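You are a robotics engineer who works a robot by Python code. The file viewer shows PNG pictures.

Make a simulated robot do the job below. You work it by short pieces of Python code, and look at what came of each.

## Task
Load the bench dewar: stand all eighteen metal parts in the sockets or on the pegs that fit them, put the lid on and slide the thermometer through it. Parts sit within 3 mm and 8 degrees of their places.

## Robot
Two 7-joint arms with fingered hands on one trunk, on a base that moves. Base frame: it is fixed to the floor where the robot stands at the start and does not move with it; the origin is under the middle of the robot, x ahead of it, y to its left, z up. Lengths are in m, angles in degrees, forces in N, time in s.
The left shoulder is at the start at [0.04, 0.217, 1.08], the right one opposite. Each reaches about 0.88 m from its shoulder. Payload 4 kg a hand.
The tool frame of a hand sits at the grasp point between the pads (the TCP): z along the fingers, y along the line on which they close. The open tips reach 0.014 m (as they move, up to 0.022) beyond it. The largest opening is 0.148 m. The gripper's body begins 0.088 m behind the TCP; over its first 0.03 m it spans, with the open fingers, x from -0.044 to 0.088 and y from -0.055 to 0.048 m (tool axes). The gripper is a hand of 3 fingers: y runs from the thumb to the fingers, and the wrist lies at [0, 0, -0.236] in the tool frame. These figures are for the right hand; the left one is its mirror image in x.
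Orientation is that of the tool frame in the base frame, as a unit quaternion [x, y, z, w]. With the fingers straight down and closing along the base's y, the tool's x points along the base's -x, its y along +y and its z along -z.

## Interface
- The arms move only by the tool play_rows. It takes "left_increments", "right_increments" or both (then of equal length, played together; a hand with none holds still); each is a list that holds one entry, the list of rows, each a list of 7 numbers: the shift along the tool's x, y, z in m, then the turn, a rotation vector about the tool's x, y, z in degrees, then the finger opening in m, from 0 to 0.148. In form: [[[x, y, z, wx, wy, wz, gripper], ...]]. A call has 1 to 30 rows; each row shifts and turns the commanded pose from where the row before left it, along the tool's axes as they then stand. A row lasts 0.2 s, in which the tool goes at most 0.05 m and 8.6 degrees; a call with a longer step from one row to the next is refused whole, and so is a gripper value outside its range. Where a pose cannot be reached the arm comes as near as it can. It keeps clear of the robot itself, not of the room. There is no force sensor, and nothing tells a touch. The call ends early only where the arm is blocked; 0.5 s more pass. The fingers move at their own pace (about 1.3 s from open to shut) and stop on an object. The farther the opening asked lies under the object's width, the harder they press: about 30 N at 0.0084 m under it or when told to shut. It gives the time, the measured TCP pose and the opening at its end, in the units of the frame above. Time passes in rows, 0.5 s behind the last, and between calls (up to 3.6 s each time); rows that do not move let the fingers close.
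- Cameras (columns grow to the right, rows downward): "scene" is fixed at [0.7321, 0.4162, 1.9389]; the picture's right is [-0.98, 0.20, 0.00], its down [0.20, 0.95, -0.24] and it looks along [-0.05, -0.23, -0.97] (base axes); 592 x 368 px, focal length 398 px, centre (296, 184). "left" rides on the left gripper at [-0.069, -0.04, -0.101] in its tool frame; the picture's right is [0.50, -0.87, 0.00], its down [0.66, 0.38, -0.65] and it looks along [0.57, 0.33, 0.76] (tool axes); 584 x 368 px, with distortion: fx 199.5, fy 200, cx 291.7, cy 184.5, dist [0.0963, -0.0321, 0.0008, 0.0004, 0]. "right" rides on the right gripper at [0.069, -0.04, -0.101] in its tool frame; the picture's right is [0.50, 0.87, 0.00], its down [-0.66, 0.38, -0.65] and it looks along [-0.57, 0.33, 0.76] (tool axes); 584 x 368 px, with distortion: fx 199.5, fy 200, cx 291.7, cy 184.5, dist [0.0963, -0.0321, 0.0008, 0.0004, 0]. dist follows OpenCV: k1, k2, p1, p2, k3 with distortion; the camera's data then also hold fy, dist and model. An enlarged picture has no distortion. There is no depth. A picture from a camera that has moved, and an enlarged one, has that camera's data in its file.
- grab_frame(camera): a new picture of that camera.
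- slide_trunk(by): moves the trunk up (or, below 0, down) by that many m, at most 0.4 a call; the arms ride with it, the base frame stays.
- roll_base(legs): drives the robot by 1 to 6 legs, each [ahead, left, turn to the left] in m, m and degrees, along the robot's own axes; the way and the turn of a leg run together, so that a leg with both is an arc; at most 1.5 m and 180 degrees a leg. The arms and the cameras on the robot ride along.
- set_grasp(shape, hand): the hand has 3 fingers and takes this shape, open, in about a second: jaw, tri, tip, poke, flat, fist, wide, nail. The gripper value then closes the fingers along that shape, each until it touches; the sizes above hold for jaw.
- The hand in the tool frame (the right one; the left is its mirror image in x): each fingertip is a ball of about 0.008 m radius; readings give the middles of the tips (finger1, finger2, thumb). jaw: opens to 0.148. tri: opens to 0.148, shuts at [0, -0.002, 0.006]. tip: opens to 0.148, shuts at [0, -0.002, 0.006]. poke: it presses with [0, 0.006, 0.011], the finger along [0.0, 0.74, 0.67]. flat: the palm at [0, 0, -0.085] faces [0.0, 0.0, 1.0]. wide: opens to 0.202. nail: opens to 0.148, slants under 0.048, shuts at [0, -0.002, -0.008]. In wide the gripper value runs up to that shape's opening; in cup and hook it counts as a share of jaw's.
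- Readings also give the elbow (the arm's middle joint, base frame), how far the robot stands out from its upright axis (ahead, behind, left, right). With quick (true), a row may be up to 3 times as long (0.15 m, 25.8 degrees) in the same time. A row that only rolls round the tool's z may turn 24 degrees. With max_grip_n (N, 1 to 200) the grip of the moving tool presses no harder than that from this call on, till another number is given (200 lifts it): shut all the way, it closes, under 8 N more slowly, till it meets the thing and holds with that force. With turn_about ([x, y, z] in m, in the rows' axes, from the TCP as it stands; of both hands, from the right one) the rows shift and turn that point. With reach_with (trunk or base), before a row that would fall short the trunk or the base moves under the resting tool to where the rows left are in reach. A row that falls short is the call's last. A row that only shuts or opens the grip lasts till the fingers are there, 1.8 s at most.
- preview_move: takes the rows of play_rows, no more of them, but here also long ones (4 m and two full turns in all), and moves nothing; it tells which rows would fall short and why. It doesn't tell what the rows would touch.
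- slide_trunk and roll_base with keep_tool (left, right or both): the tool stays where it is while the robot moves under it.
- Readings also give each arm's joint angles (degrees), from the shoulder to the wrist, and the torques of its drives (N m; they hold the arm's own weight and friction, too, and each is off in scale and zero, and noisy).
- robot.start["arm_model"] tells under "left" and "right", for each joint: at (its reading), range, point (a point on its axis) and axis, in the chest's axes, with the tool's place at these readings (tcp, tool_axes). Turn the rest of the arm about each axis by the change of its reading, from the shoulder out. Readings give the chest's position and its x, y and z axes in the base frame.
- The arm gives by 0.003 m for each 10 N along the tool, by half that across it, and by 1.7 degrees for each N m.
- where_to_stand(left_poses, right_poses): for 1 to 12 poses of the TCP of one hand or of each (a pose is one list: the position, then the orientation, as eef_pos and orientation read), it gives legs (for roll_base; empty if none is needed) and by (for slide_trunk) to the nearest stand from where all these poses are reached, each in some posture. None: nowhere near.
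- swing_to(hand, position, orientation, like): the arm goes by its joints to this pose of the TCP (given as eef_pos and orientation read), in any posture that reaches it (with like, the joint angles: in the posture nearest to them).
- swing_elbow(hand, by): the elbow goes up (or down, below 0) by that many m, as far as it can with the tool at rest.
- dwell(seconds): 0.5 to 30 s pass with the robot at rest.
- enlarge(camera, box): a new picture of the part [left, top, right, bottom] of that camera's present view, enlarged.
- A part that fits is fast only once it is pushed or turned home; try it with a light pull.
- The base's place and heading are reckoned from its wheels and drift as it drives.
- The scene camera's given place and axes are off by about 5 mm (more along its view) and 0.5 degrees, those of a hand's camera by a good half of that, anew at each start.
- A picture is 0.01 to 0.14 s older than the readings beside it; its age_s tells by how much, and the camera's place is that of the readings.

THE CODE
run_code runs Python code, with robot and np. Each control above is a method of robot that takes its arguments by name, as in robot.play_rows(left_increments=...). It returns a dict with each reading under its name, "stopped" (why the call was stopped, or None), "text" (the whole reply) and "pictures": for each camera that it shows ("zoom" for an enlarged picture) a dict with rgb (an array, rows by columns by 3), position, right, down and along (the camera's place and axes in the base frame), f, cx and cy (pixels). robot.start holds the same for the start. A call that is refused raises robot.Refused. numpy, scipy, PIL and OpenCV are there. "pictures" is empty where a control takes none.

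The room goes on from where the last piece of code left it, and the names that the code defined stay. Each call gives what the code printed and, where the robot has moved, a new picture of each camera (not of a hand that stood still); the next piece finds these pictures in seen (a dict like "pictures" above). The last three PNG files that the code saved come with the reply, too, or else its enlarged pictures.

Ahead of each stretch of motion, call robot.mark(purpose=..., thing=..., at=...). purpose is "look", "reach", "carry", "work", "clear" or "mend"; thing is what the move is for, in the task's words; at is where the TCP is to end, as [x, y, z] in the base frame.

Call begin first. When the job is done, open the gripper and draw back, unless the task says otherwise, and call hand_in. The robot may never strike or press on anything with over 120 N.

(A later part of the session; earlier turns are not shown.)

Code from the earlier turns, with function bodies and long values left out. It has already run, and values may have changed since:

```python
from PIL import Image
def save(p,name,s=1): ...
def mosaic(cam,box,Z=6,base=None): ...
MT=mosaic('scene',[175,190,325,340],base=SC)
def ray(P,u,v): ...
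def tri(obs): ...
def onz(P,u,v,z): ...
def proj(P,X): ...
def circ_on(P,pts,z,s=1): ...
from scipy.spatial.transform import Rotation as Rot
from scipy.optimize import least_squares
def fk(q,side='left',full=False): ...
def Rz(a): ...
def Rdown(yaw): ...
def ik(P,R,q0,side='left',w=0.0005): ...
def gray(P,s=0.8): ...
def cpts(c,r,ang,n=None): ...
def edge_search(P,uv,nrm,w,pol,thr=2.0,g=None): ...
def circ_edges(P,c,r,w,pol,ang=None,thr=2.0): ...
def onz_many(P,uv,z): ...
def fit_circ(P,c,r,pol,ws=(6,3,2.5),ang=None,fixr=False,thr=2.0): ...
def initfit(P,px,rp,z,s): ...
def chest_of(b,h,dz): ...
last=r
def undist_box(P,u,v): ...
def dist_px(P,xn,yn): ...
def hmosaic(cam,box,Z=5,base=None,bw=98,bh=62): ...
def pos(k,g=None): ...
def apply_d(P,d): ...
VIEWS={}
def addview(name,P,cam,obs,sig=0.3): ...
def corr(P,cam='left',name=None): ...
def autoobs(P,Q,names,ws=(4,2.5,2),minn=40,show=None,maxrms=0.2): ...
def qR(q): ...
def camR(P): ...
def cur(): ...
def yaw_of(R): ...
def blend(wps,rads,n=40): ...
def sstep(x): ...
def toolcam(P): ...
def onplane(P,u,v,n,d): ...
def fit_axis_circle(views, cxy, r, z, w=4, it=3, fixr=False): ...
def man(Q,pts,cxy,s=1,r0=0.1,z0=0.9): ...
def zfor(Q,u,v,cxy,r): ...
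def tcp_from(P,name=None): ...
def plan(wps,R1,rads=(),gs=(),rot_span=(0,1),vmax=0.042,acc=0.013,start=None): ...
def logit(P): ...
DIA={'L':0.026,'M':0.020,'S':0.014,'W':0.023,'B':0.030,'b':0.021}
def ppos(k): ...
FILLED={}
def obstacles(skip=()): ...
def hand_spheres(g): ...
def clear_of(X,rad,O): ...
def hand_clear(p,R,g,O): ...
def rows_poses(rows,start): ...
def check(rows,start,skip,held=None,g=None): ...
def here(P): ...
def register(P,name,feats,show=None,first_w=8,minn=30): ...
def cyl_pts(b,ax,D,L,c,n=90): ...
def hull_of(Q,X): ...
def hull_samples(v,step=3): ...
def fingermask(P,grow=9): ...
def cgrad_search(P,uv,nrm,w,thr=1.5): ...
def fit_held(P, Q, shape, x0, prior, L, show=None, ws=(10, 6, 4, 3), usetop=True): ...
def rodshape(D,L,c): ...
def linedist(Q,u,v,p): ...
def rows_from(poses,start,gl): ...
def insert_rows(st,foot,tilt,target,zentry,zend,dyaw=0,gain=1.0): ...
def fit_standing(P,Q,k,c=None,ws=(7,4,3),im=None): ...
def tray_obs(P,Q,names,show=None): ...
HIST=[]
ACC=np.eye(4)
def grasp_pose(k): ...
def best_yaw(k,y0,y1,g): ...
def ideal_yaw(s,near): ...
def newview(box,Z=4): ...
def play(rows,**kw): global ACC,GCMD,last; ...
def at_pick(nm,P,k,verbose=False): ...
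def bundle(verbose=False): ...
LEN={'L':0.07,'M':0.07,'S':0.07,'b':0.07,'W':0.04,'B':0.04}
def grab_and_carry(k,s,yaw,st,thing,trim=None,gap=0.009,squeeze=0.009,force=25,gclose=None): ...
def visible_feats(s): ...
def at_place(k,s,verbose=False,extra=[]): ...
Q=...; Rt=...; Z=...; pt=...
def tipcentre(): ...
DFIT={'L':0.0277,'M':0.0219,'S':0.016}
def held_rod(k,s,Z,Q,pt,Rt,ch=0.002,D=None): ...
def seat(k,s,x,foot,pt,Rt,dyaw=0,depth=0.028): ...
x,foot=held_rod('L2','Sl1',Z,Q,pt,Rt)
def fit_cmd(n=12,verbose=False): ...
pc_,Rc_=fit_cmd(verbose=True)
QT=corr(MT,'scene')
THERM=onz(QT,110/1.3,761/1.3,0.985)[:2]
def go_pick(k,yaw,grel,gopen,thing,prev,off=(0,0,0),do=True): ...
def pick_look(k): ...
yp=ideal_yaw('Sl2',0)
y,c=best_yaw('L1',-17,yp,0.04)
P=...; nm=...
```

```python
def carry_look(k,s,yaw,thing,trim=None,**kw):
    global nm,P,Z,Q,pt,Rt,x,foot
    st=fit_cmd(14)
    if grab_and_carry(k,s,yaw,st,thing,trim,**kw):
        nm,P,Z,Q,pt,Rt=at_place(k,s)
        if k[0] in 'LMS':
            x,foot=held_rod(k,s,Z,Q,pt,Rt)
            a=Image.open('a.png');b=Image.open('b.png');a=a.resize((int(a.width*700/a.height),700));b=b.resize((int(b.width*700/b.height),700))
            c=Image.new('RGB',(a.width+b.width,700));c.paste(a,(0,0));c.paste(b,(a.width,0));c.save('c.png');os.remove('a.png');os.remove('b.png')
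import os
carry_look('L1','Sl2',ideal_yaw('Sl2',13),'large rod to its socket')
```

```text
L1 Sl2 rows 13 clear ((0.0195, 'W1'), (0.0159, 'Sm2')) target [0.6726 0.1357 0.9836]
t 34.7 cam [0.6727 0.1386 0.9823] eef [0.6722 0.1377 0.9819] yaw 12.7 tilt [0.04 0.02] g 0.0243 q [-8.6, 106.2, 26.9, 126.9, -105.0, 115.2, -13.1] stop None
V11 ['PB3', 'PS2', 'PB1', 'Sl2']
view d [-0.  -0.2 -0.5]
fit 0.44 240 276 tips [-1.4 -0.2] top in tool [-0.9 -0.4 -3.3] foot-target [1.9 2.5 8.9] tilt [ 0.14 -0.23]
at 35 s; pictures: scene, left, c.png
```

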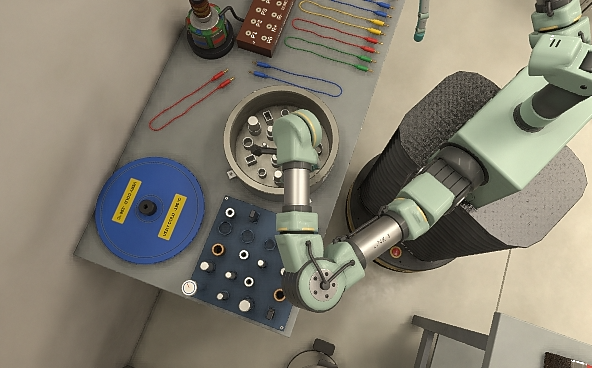

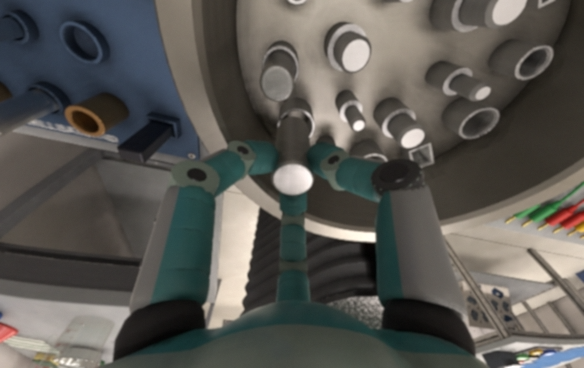

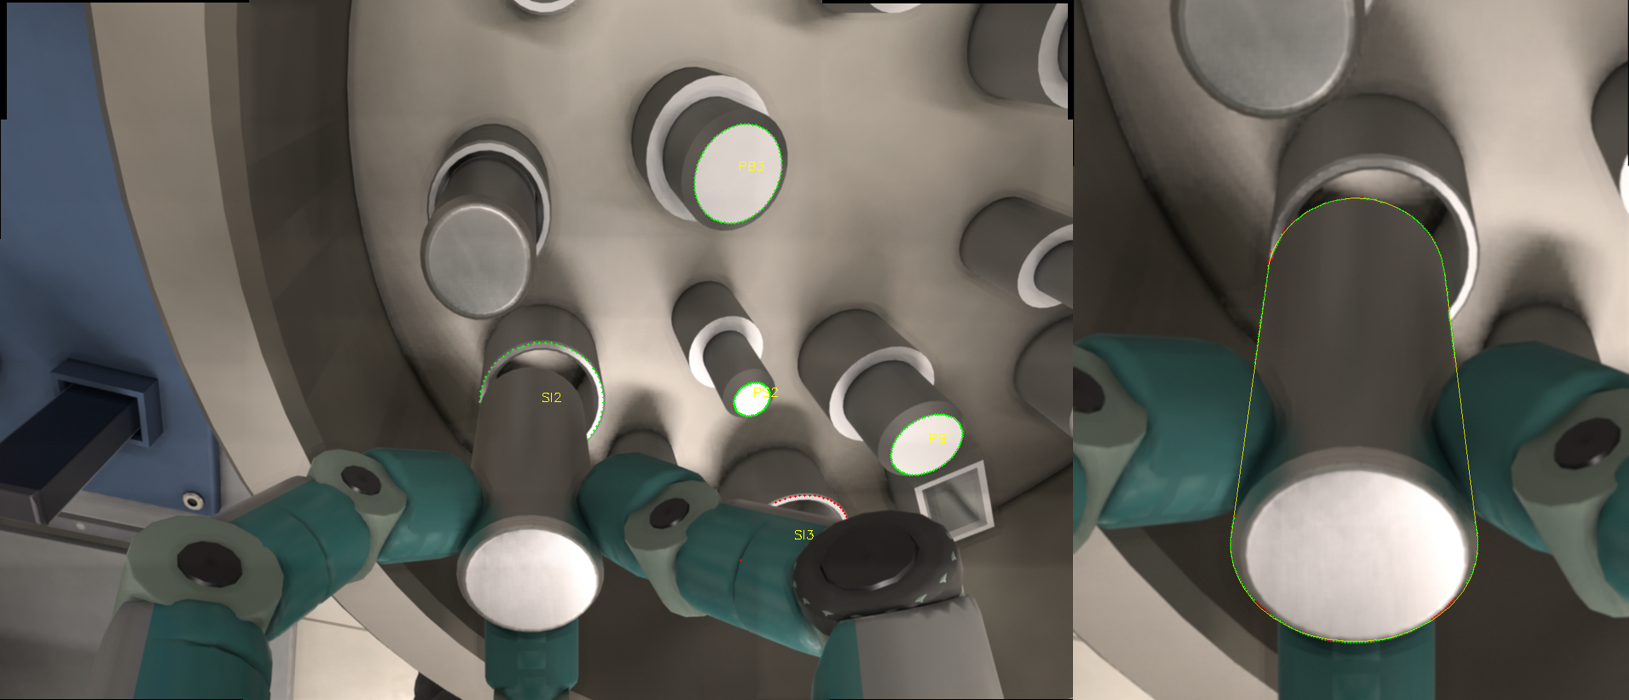

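```python
pc_,Rc_=fit_cmd(verbose=True);print(pc_,pt)
g=robot.grab_frame(camera='left');print(tcp_from(g['pictures']['left'])[0],tcp_from(P)[0],tcp_from(Z)[0],g['pictures']['left']['age_s'])
bundle(True)
```

```text
[0.719 0.134 0.947] cam [ 0.9 -0.  -0.7] eef [ 1.2 -1.4 -0.7] rot [ 0.1   0.04 -0.03]
[0.833 0.263 0.923] cam [-0.6 -1.   0.6] eef [-1.9  0.4 -1.2] rot [ 0.08  0.24 -0.21]
[ 0.758 -0.023  0.983] cam [ 0.5 -0.5  0.9] eef [ 0.5 -2.7  1. ] rot [0.16 0.11 0.06]
[ 0.756 -0.022  0.944] cam [ 0.4  1.5 -0.1] eef [-0.6 -1.2 -0.4] rot [-0.08  0.12  0.  ]
[ 0.756 -0.022  0.944] cam [ 0.5  2.  -0.2] eef [0.6 0.  0.5] rot [-0.02  0.16  0.01]
[0.888 0.229 0.923] cam [-0.5 -0.2  1.7] eef [-0.9 -0.9  0.8] rot [ 0.04  0.17 -0.19]
[0.673 0.136 0.983] cam [ 0.2  2.4 -0.9] eef [-0.3  1.4 -1.3] rot [ 0.06  0.03 -0.28]
[0.6725 0.1363 0.9832] [0.6732 0.1385 0.9826]
[0.6727 0.1386 0.9823] [0.6727 0.1386 0.9823] [0.6727 0.1386 0.9823] 0.021
MD 15 rms px 0.08 
MT 18 rms px 0.15 
V1 20 rms px 0.19 (array([ 0.04, -0.3 ,  0.67]), array([-0.06, -0.05,  0.03]))
MR0 8 rms px 0.13 
V2 6 rms px 0.34 (array([0.17, 0.13, 0.25]), array([ 0.04,  0.02, -0.01]))
V3 4 rms px 0.23 (array([ 0.19, -0.47, -0.37]), array([ 0.04, -0.02, -0.04]))
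V5 8 rms px 0.13 (array([-0.48, -0.15, -0.49]), array([ 0.01,  0.03, -0.03]))
V6 2 rms px 0.14 (array([ 0.35,  0.43, -0.37]), array([0.01, 0.  , 0.06]))
V7 2 rms px 0.05 (array([-0.6 ,  0.4 ,  0.87]), array([-0.05, -0.03, -0.01]))
V8 5 rms px 0.19 (array([ 0.2 , -0.18, -0.24]), array([ 0.03, -0.01,  0.03]))
V9 1 rms px 0.06 (array([0.6 , 0.16, 0.07]), array([-0.01,  0.05, -0.01]))
V10 1 rms px 0.03 (array([-0.3 , -0.09, -0.09]), array([ 0.01, -0.03,  0.01]))
V11 4 rms px 0.06 (array([-0.04, -0.19, -0.53]), array([ 0.01,  0.02, -0.02]))
{'cx': 0.6932, 'cy': 0.0451, 'th': -0.0345, 'Rs': 0.0928, 'Rp': 0.0459, 'ZS': 0.907, 'ZP': 0.9351, 'zW': 0.8953, 'zB': 0.8955, 'zL': 0.9258, 'zM': 0.9261, 'zS': 0.9266, 'zs': 0.8571}
scene [-0.39 -6.41 16.01] [0.045 0.018 0.442]
right [-0.49 -7.64  0.56] [-0.18   0.004  0.056]
left [ 0.02 -1.28 -1.07] [ 0.185 -0.278  0.   ]
held [array([-0.3, -0.5,  6. ])]
at 35 s; pictures: none, as the robot has not moved
```

```python
def seat(k,s,x,foot,pt,Rt,dyaw=0,depth=0.028,gain=0.9):
    T=pos(s).copy();T[:2]=foot[:2]+(T[:2]-foot[:2])*gain
    rows,pe=insert_rows((pt,Rt),foot,x[3:5],T,T[2],T[2]-depth,dyaw)
    print('expect',pe[0],'clear',hand_clear(pe[0],pe[1],DIA[k[0]]+0.005,obstacles([s])))
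    play(rows);FILLED[s]=k
    nm,P=newview([190,50,400,225],Z=4);save(P,'a.png');return nm,P
nm,P=seat('L1','Sl2',x,foot,pt,Rt);print(last['chest position'],last['robot x, y, heading'])
```

```text
expect [0.6716 0.136  0.9457] clear (0.0021829194275465678, 'wall')
t 36.9 cam [0.6704 0.1348 0.9461] eef [0.6692 0.1349 0.9471] yaw 12.8 tilt [0.1  0.21] g 0.0244 q [-14.8, 103.6, 27.9, 130.1, -108.2, 111.0, -8.4] stop None
[0.1749, 0.2009, 1.0799] [0.1694, 0.2026, -59.5]
at 37 s; pictures: scene, left, a.png
```

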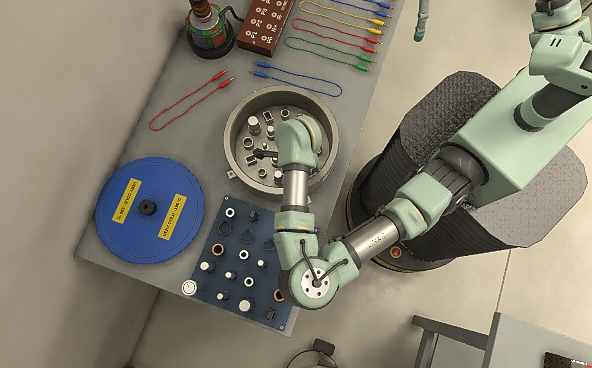

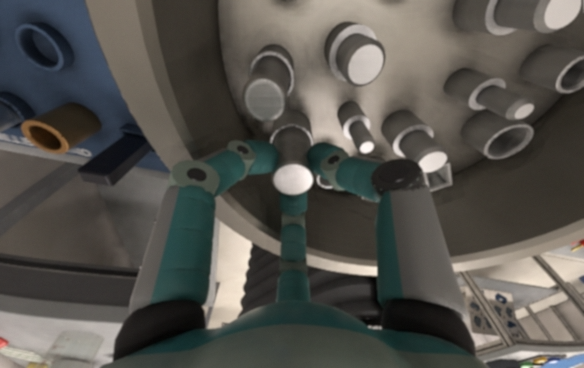

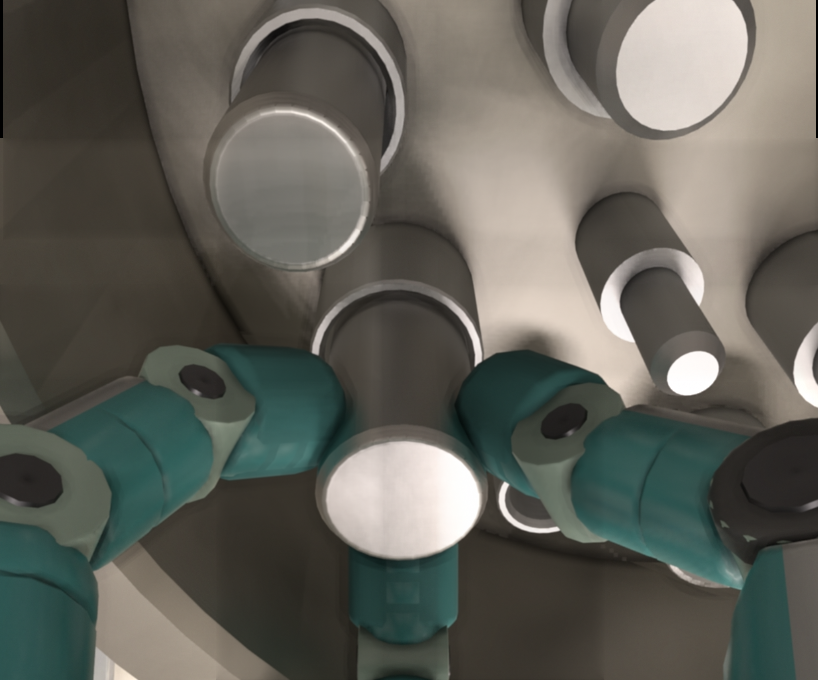

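```python
yp=ideal_yaw('Sm1',0)
O=obstacles(['M3'])
for y in range(-50,30,10): print(y,hand_clear(grasp_pose('M3'),Rdown(y),0.034,O))
y=-20
if go_pick('M3',y,0.033,0.034,'medium rod on the tray','Sl2'):
    nm,P,st=pick_look('M3')
```

```text
-50 (0.004615964313717106, 'therm')
-40 (0.01190999274710199, 'therm')
-30 (0.014255010216205056, 'B3')
-20 (0.009323065064010877, 'therm')
-10 (0.0014087852021549465, 'therm')
0 (-0.0067090953942112435, 'therm')
10 (-0.015491175148941619, 'therm')
20 (-0.024004542980522202, 'therm')
M3 rows 14 clear (0.0038, 'wall') target [0.9442 0.3199 0.9231]
t 38.8 cam [0.6697 0.1336 0.9468] eef [0.6693 0.1326 0.9467] yaw 12.9 tilt [0.09 0.07] g 0.033 q [-15.3, 103.8, 28.0, 129.8, -108.1, 110.4, -8.3] stop None
t 42.9 cam [0.9423 0.3201 0.9236] eef [0.9432 0.3199 0.9225] yaw -20.2 tilt [-0.3  -0.04] g 0.0331 q [20.3, 99.8, -20.7, 68.3, -118.8, 114.0, -113.1] stop None
V13 []
model top in tool [-1.9  0.4 -2.4] view d [0. 0. 0.]
seen top in tool [-1.5  1.1 -2.4] foot [-1.8  1.2 67.6]
at 43 s; pictures: scene, left, a.png
```

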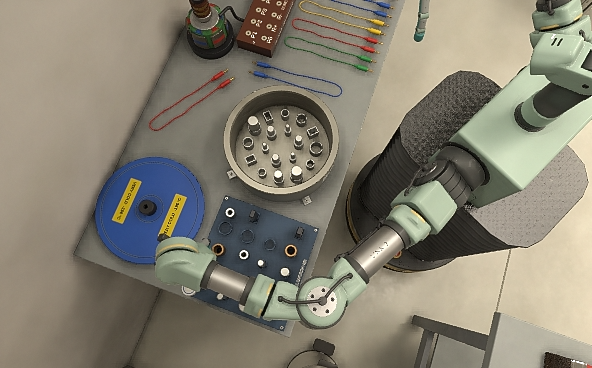

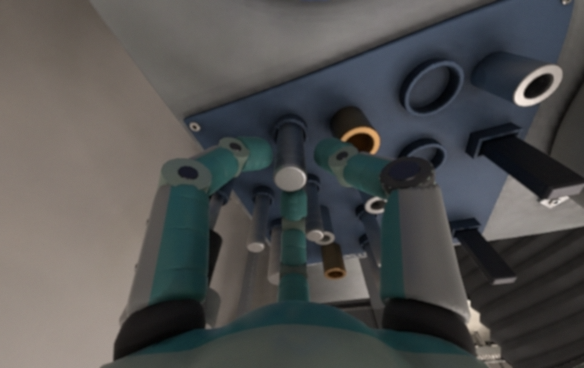

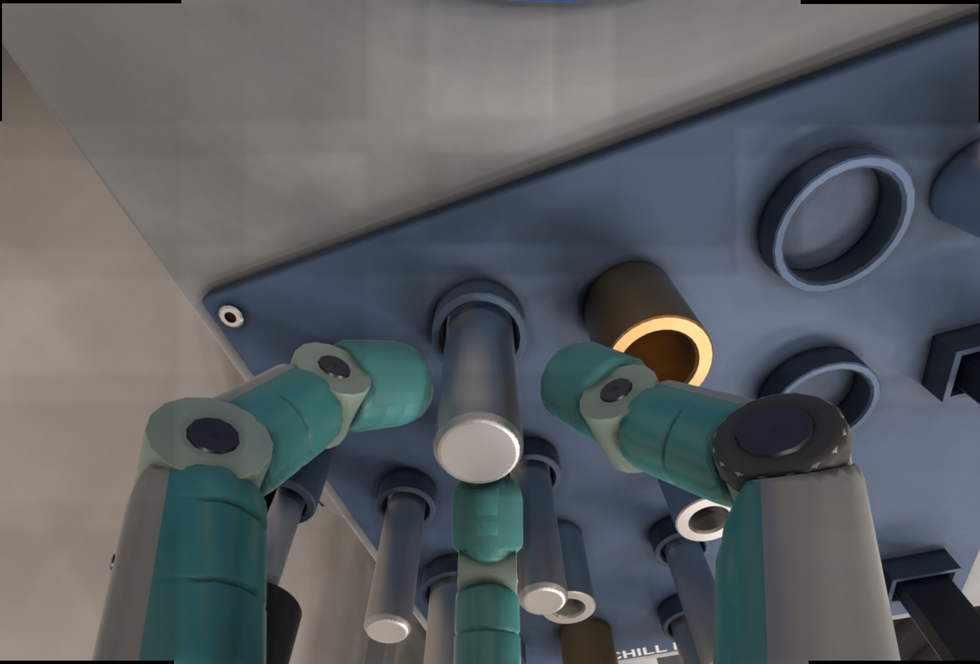

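```python
carry_look('M3','Sm1',ideal_yaw('Sm1',13),'medium rod to its socket',trim=np.array([-0.0013,0.001,0]))
```

```text
M3 Sm1 rows 16 clear ((0.0087, 'therm'), (0.0145, 'wall')) target [0.782  0.018  0.9829]
t 48.4 cam [0.7827 0.0186 0.9832] eef [0.7826 0.0174 0.9838] yaw 12.9 tilt [-0.04  0.01] g 0.0196 q [-41.1, 122.7, 42.9, 91.3, -99.1, 104.6, -27.7] stop None
V14 ['PB3', 'PB2', 'Sm1']
view d [-0.2  0.1 -0.8]
fit 0.5 200 231 tips [-0.8  0.1] top in tool [ 1.2  1.3 -3.5] foot-target [ 0.5  1.8 10.4] tilt [ 0.53 -0.05]
at 48 s; pictures: scene, left, c.png
```

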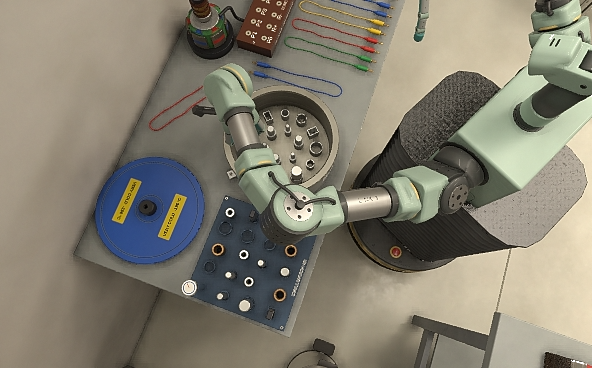

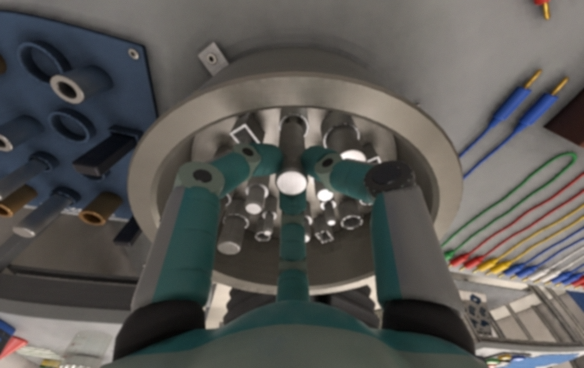

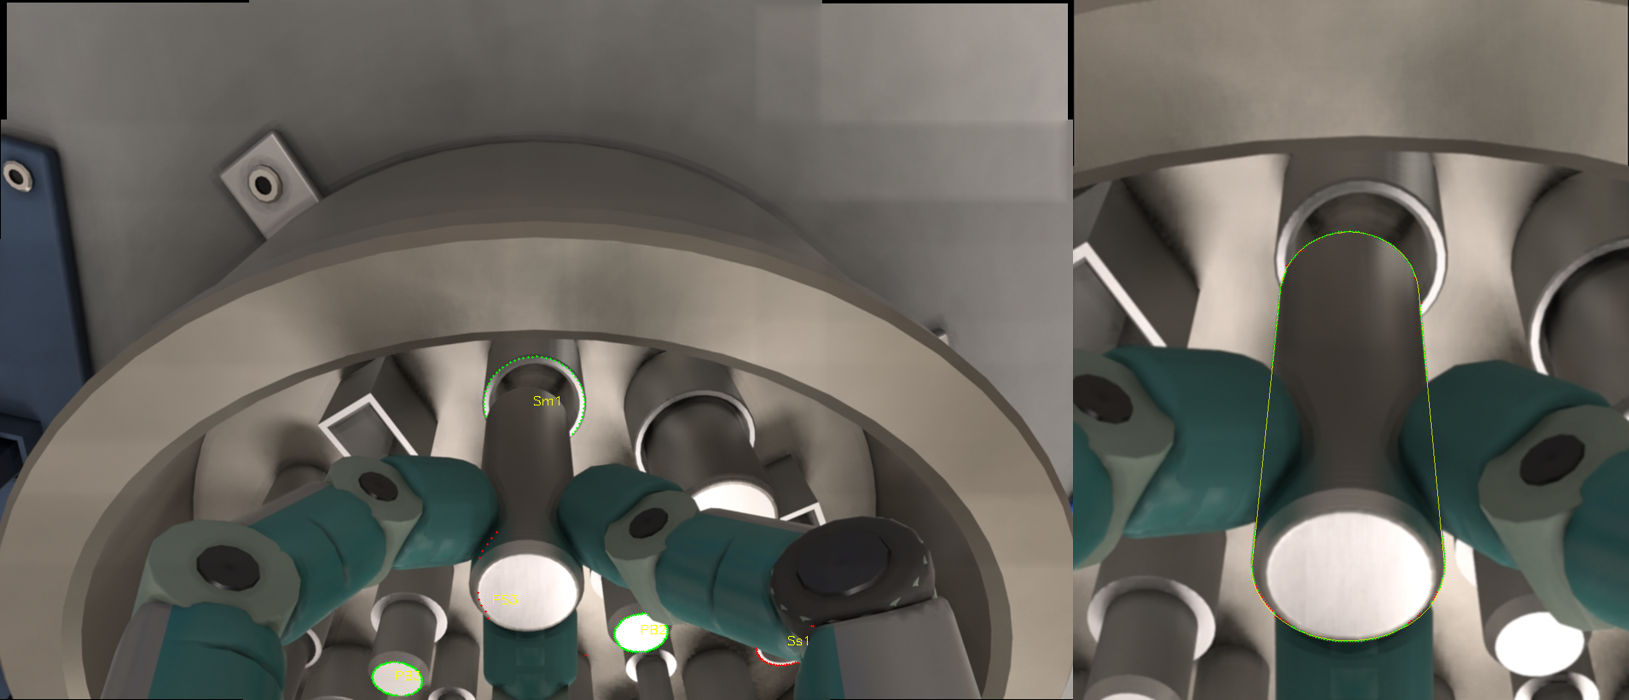

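```python
DFIT['M']=0.0217
x,foot=held_rod('M3','Sm1',Z,Q,pt,Rt);os.remove('b.png')
nm,P=seat('M3','Sm1',x,foot,pt,Rt)
```

```text
fit 0.37 200 226 tips [-0.8  0.1] top in tool [ 0.4  0.8 -4.5] foot-target [ 1.1  1.7 11.4] tilt [0.2  0.06]
expect [0.7824 0.0172 0.9444] clear (0.004279557327804379, 'wall')
t 50.9 cam [0.7811 0.0163 0.9433] eef [0.7803 0.0148 0.9439] yaw 13.0 tilt [-0.08  0.08] g 0.0195 q [-45.3, 121.3, 42.8, 94.1, -99.2, 98.5, -22.9] stop None
at 51 s; pictures: scene, left, a.png
```

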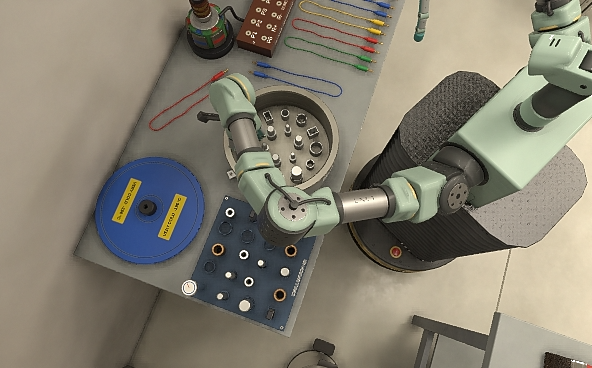

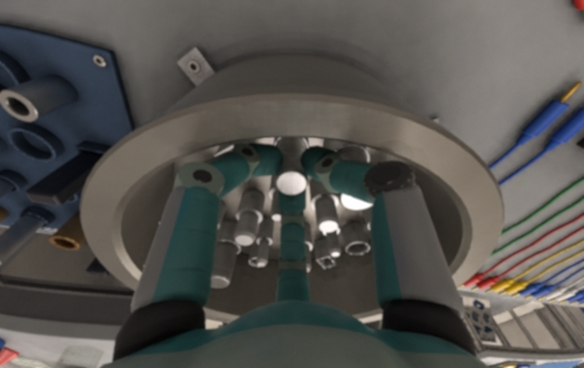

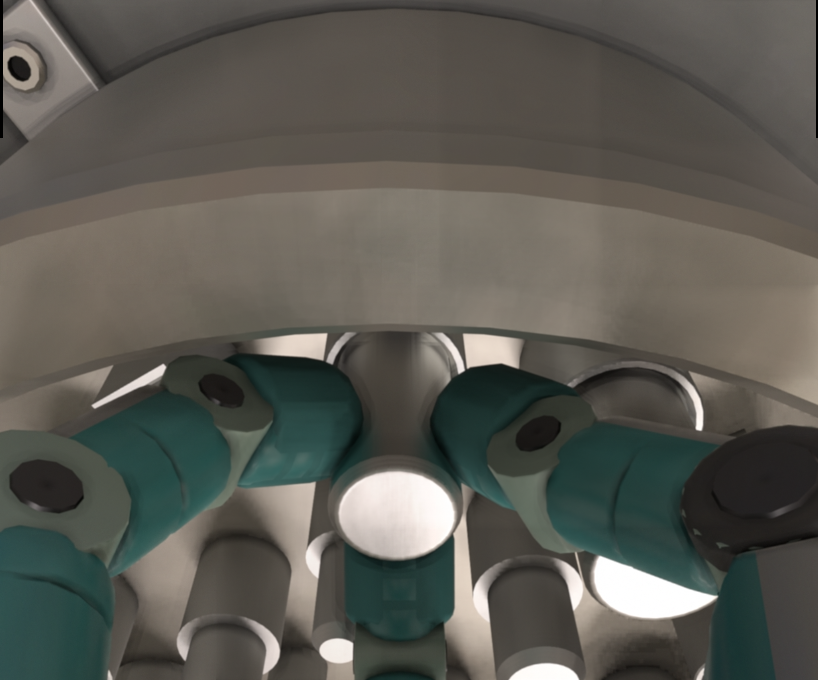

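```python
def pick_offset(k):
    nm,P=newview([100,0,490,260]);p,R=at_pick(nm,P,k);Q=corr(P,'left',nm)
    pc=fit_cmd(14)[0];dz=pc[2]-p[2]
    c=None
    if k[0] in 'LMS': c=fit_standing(P,Q,k,ws=(12,7,4,3))
    if k[0] in 'WB' and k in VIEWS[nm]['obs']: c=onz(Q,*VIEWS[nm]['obs'][k],pos(k)[2])
    c=ppos(k) if c is None else c
    Image.fromarray(P['rgb']).resize((980,664)).save('p.png')
    return R.T@(c-p)
def cycle(k,s,grel,prev,thing,yaw_pick=None,yaw_place=None,margin=0.012):
    y0=yaw_of(fit_cmd(14)[1]);yp=ideal_yaw(s,max(y0,10)) if yaw_place is None else yaw_place;go=DIA[k[0]]+margin
    if abs(go-grel)<0.0035: go=grel
    y,c=best_yaw(k,y0,yp,go) if yaw_pick is None else (yaw_pick,None);print('yaws',y0,y,yp,c)
    if not go_pick(k,y,grel,go,thing+' on the tray',prev): return
    off=pick_offset(k)
    if np.linalg.norm(off[:2])>0.0035: print('OFF',off);return
    carry_look(k,s,yp,thing+(' to its peg' if k[0] in 'WB' else ' to its socket'),trim=off*0.8)
cycle('M2','Sm3',0.029,'Sm1','medium rod')
```

```text
yaws 13.013998390032949 12.984313385559233 12.984313385559233 (0.01957517735732306, 'B2')
M2 rows 15 clear (0.0041, 'wall') target [0.7536 0.3754 0.9231]
t 51.8 cam [0.7805 0.016  0.9437] eef [0.7802 0.0153 0.9424] yaw 13.0 tilt [-0.14  0.05] g 0.0261 q [-45.3, 121.3, 42.9, 94.1, -99.1, 98.5, -23.0] stop None
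t 56.1 cam [0.7531 0.3751 0.9239] eef [0.7525 0.3752 0.9227] yaw 12.8 tilt [-0.2  0.1] g 0.033 q [76.7, 123.0, -69.0, 117.3, -118.6, 117.4, -60.8] stop None
V16 []
model top in tool [-0.5  0.2 -2.1] view d [0. 0. 0.]
seen top in tool [-0.1  0.9 -2.1] foot [-0.3  0.7 67.9]
M2 Sm3 rows 17 clear ((0.0226, 'wall'), (0.0219, 'wall')) target [ 0.6252 -0.0183  0.983 ]
t 60.9 cam [ 0.6248 -0.0178  0.9841] eef [ 0.6247 -0.0169  0.9829] yaw 12.8 tilt [-0.2   0.14] g 0.0207 q [-38.7, 132.4, 46.4, 114.5, -88.1, 91.4, 5.8] stop None
V17 ['PS2', 'PB1', 'PS1', 'PB2', 'Ss3', 'Sm3', 'Ss1']
view d [-0.7 -0.3  0.2]
fit 0.37 186 202 tips [-0.2 -0.9] top in tool [-0.7 -0.9 -4.5] foot-target [-0.1  1.1 11.5] tilt [-0.68  0.25]
at 61 s; pictures: scene, left, p.png, c.png
```

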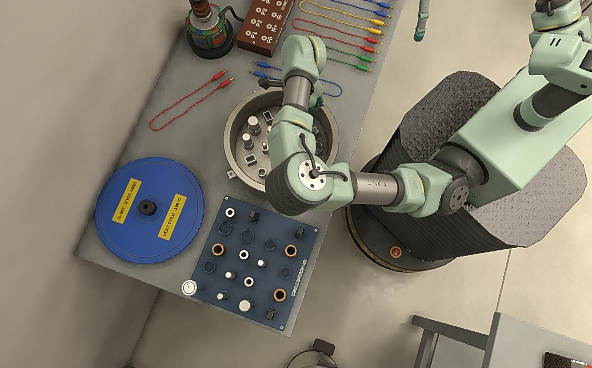

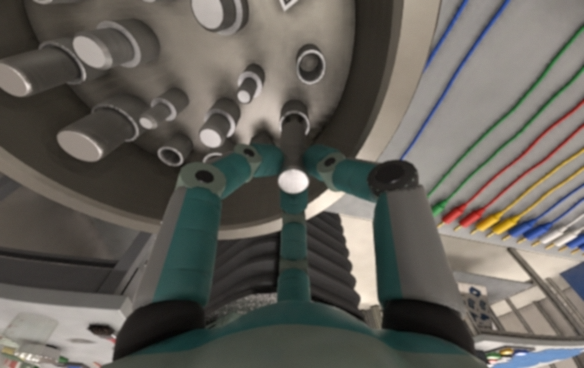

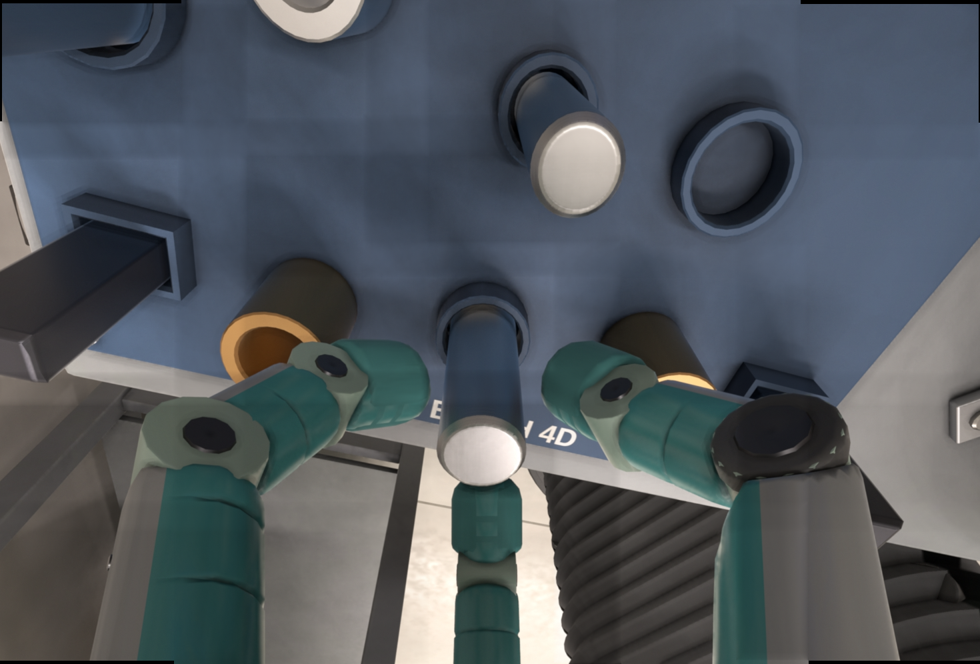

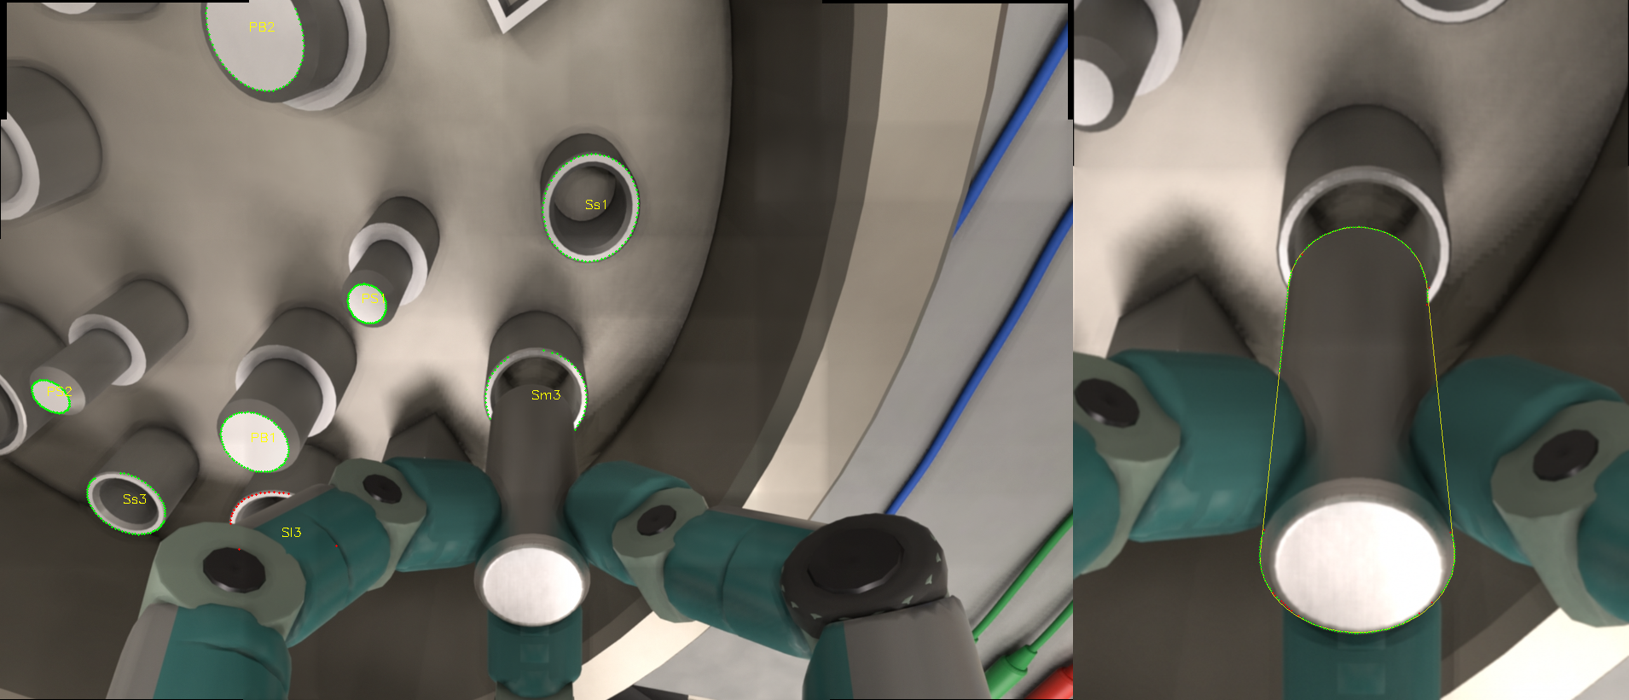

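```python
nm,P=seat('M2','Sm3',x,foot,pt,Rt)
```

```text
expect [ 0.6244 -0.0178  0.9443] clear (0.004634536903649256, 'wall')
t 63.3 cam [ 0.6241 -0.0189  0.9442] eef [ 0.6253 -0.0203  0.9435] yaw 12.8 tilt [ 0.39 -0.22] g 0.0208 q [-42.8, 132.0, 45.0, 117.5, -91.1, 85.2, 11.4] stop None
at 63 s; pictures: scene, left, a.png
```

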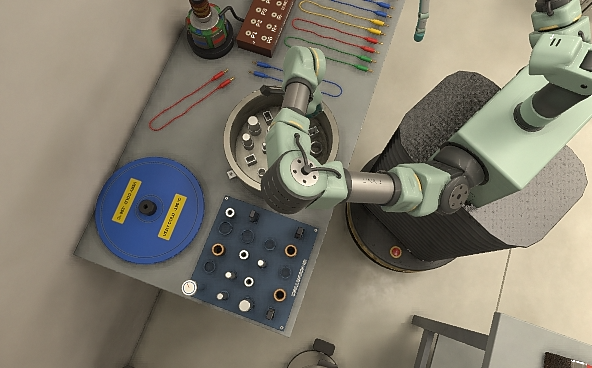

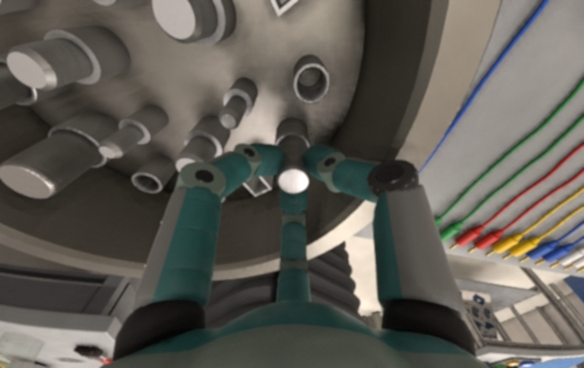

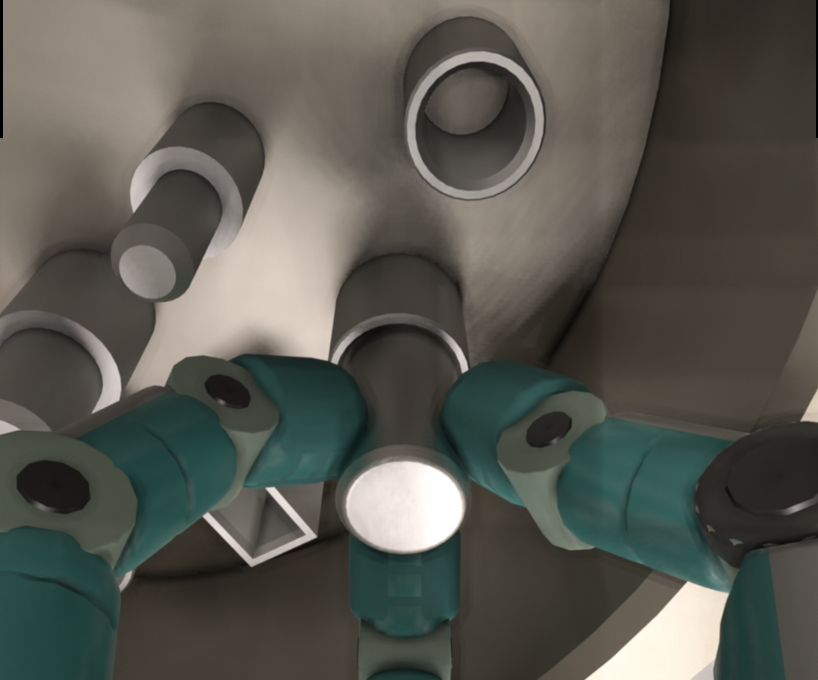

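```python
DFIT['S']=0.0158
cycle('S1','Ss3',0.030,'Sm3','small rod')
```

```text
yaws 12.968705146443552 42.968705146443554 42.99977181632505 (0.01829704737870419, 'W2')
S1 rows 16 clear (0.003, 'wall') target [0.8078 0.3415 0.9235]
t 64.3 cam [ 0.6246 -0.0193  0.9436] eef [ 0.6242 -0.0196  0.9428] yaw 12.8 tilt [ 0.42 -0.29] g 0.0279 q [-42.8, 132.0, 45.0, 117.4, -91.2, 85.1, 11.4] stop None
t 68.2 cam [0.8082 0.3408 0.922 ] eef [0.8088 0.341  0.9215] yaw 43.0 tilt [ 0.13 -0.08] g 0.0293 q [61.9, 115.8, -61.6, 106.8, -112.5, 107.8, -27.9] stop None
V19 ['W2', 'W3']
model top in tool [-0.6  0.7 -3.7] view d [-0.1  0.5 -0.3]
seen top in tool [-1.1  0.3 -3.7] foot [-1.   0.4 66.3]
S1 Ss3 rows 14 clear ((0.0234, 'W2'), (0.0182, 'Sl2')) target [0.6299 0.1127 0.9825]
t 72.5 cam [0.6299 0.1118 0.9814] eef [0.6306 0.1112 0.9815] yaw 43.1 tilt [-0.17 -0.08] g 0.0149 q [-17.3, 112.8, 34.1, 131.7, -96.7, 104.2, 30.8] stop None
V20 ['PB3', 'PS2', 'PB1', 'PS1', 'Ss3']
view d [ 0.  -0.2 -0.3]
fit 0.59 108 146 tips [-1.   0.5] top in tool [7.7 4.2 5.7] foot-target [-2.8 -1.1 -1. ] tilt [4.19 1.44]
at 73 s; pictures: scene, left, p.png, c.png
```

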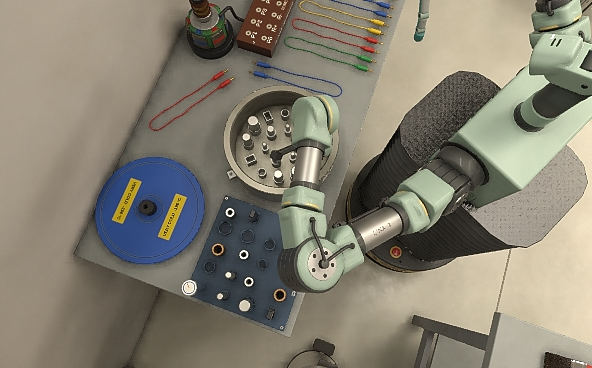

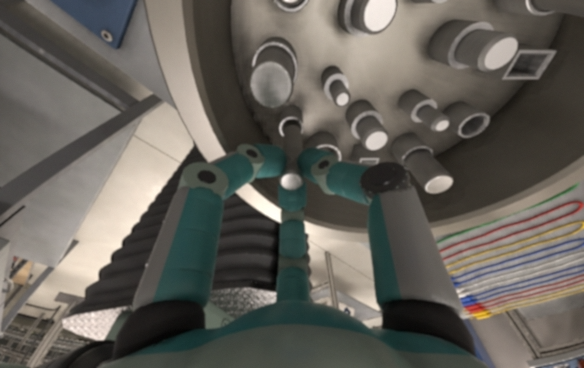

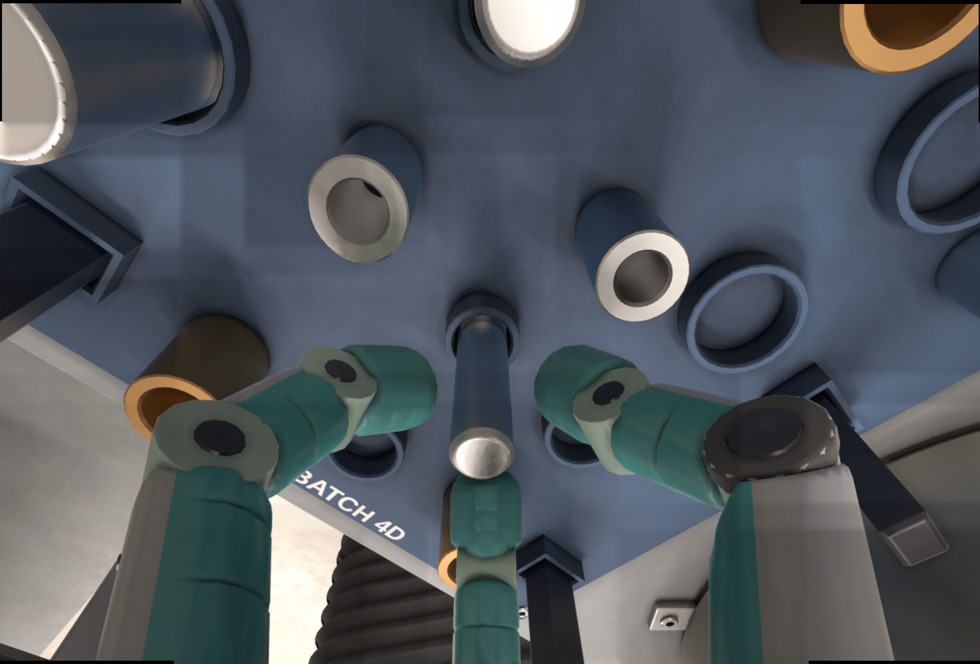

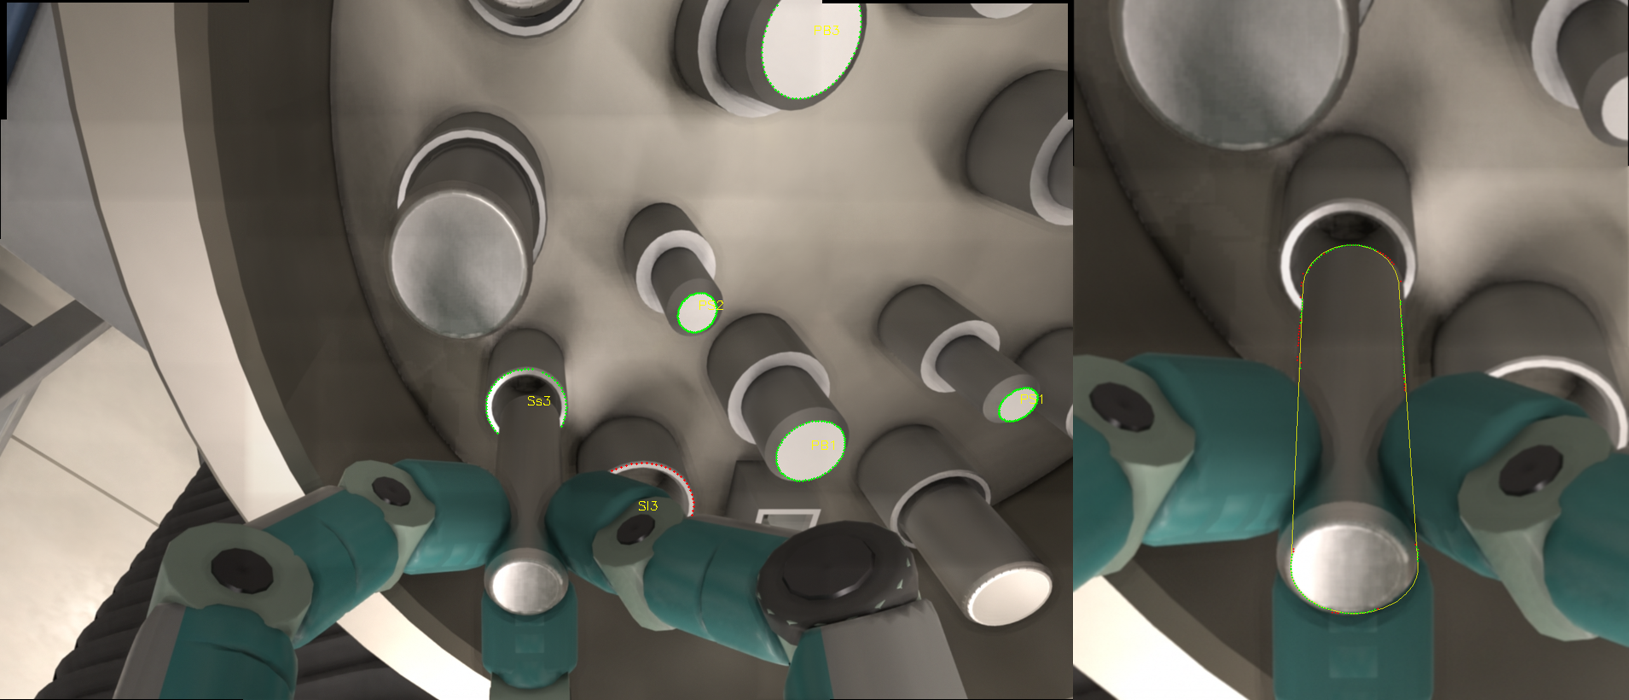

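```python
def held_rod(k,s,Z,Q,pt,Rt,ch=0.002,D=None,init=(0,0,-0.004),ws=(14,9,6,4,3)):
    L=LEN[k[0]];D=DFIT[k[0]] if D is None else D;tc=tipcentre()[0]*0.5
    def prior(y): return np.tile(np.r_[y[3:5]/0.1,((Rt.T@(y[:3]+0.009*np.array([y[3],y[4],-1])-pt))[:2]-tc)/0.0004]/10,100)
    x,med,ng,nt=fit_held(Z,Q,rodshape(D,L,ch),np.r_[pt+Rt@np.array(init),0,0],prior,L,show='b.png',ws=ws)
    foot=x[:3]+L*np.array([x[3],x[4],-1])
    print('fit',round(med,2),ng,nt,'tips',np.round(tc*2000,1),'top in tool',np.round(Rt.T@(x[:3]-pt)*1000,1),'foot-target',np.round((foot-pos(s))*1000,1),'tilt',np.round(np.degrees(x[3:5]),2))
    return x,foot
x,foot=held_rod('S1','Ss3',Z,Q,pt,Rt,init=(-0.0007,0.0008,-0.004),ws=(8,6,4,3))
```

```text
fit 0.28 142 155 tips [-1.   0.5] top in tool [-1.1  0.1 -4.2] foot-target [ 1.  -0.7  8.9] tilt [-0.2  -0.72]
at 73 s; pictures: b.png
```

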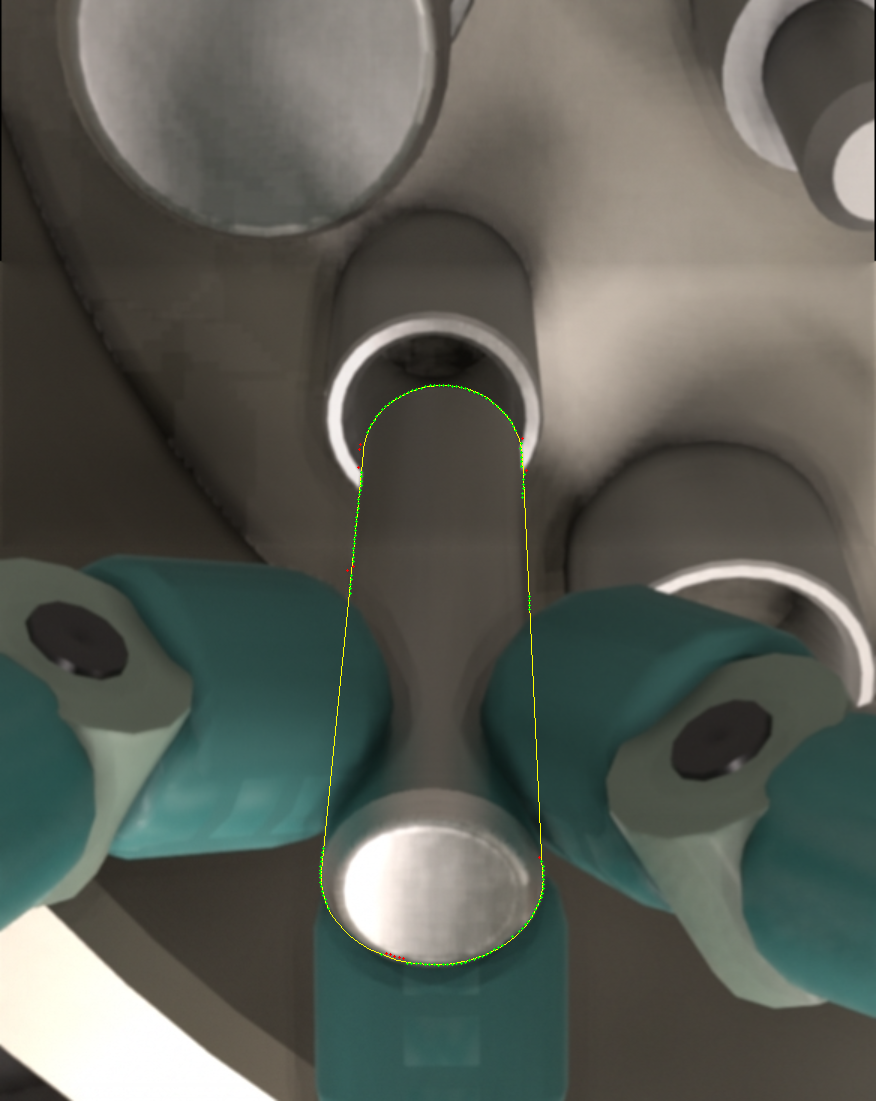

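```python
os.remove('b.png');nm,P=seat('S1','Ss3',x,foot,pt,Rt)
```

```text
expect [0.6292 0.1117 0.9445] clear (0.006911984409523687, 'wall')
t 74.9 cam [0.6282 0.112  0.9455] eef [0.6285 0.1116 0.9447] yaw 42.9 tilt [-0.26  0.41] g 0.0149 q [-21.8, 111.7, 32.2, 134.6, -99.8, 99.1, 35.3] stop None
at 75 s; pictures: scene, left, a.png
```

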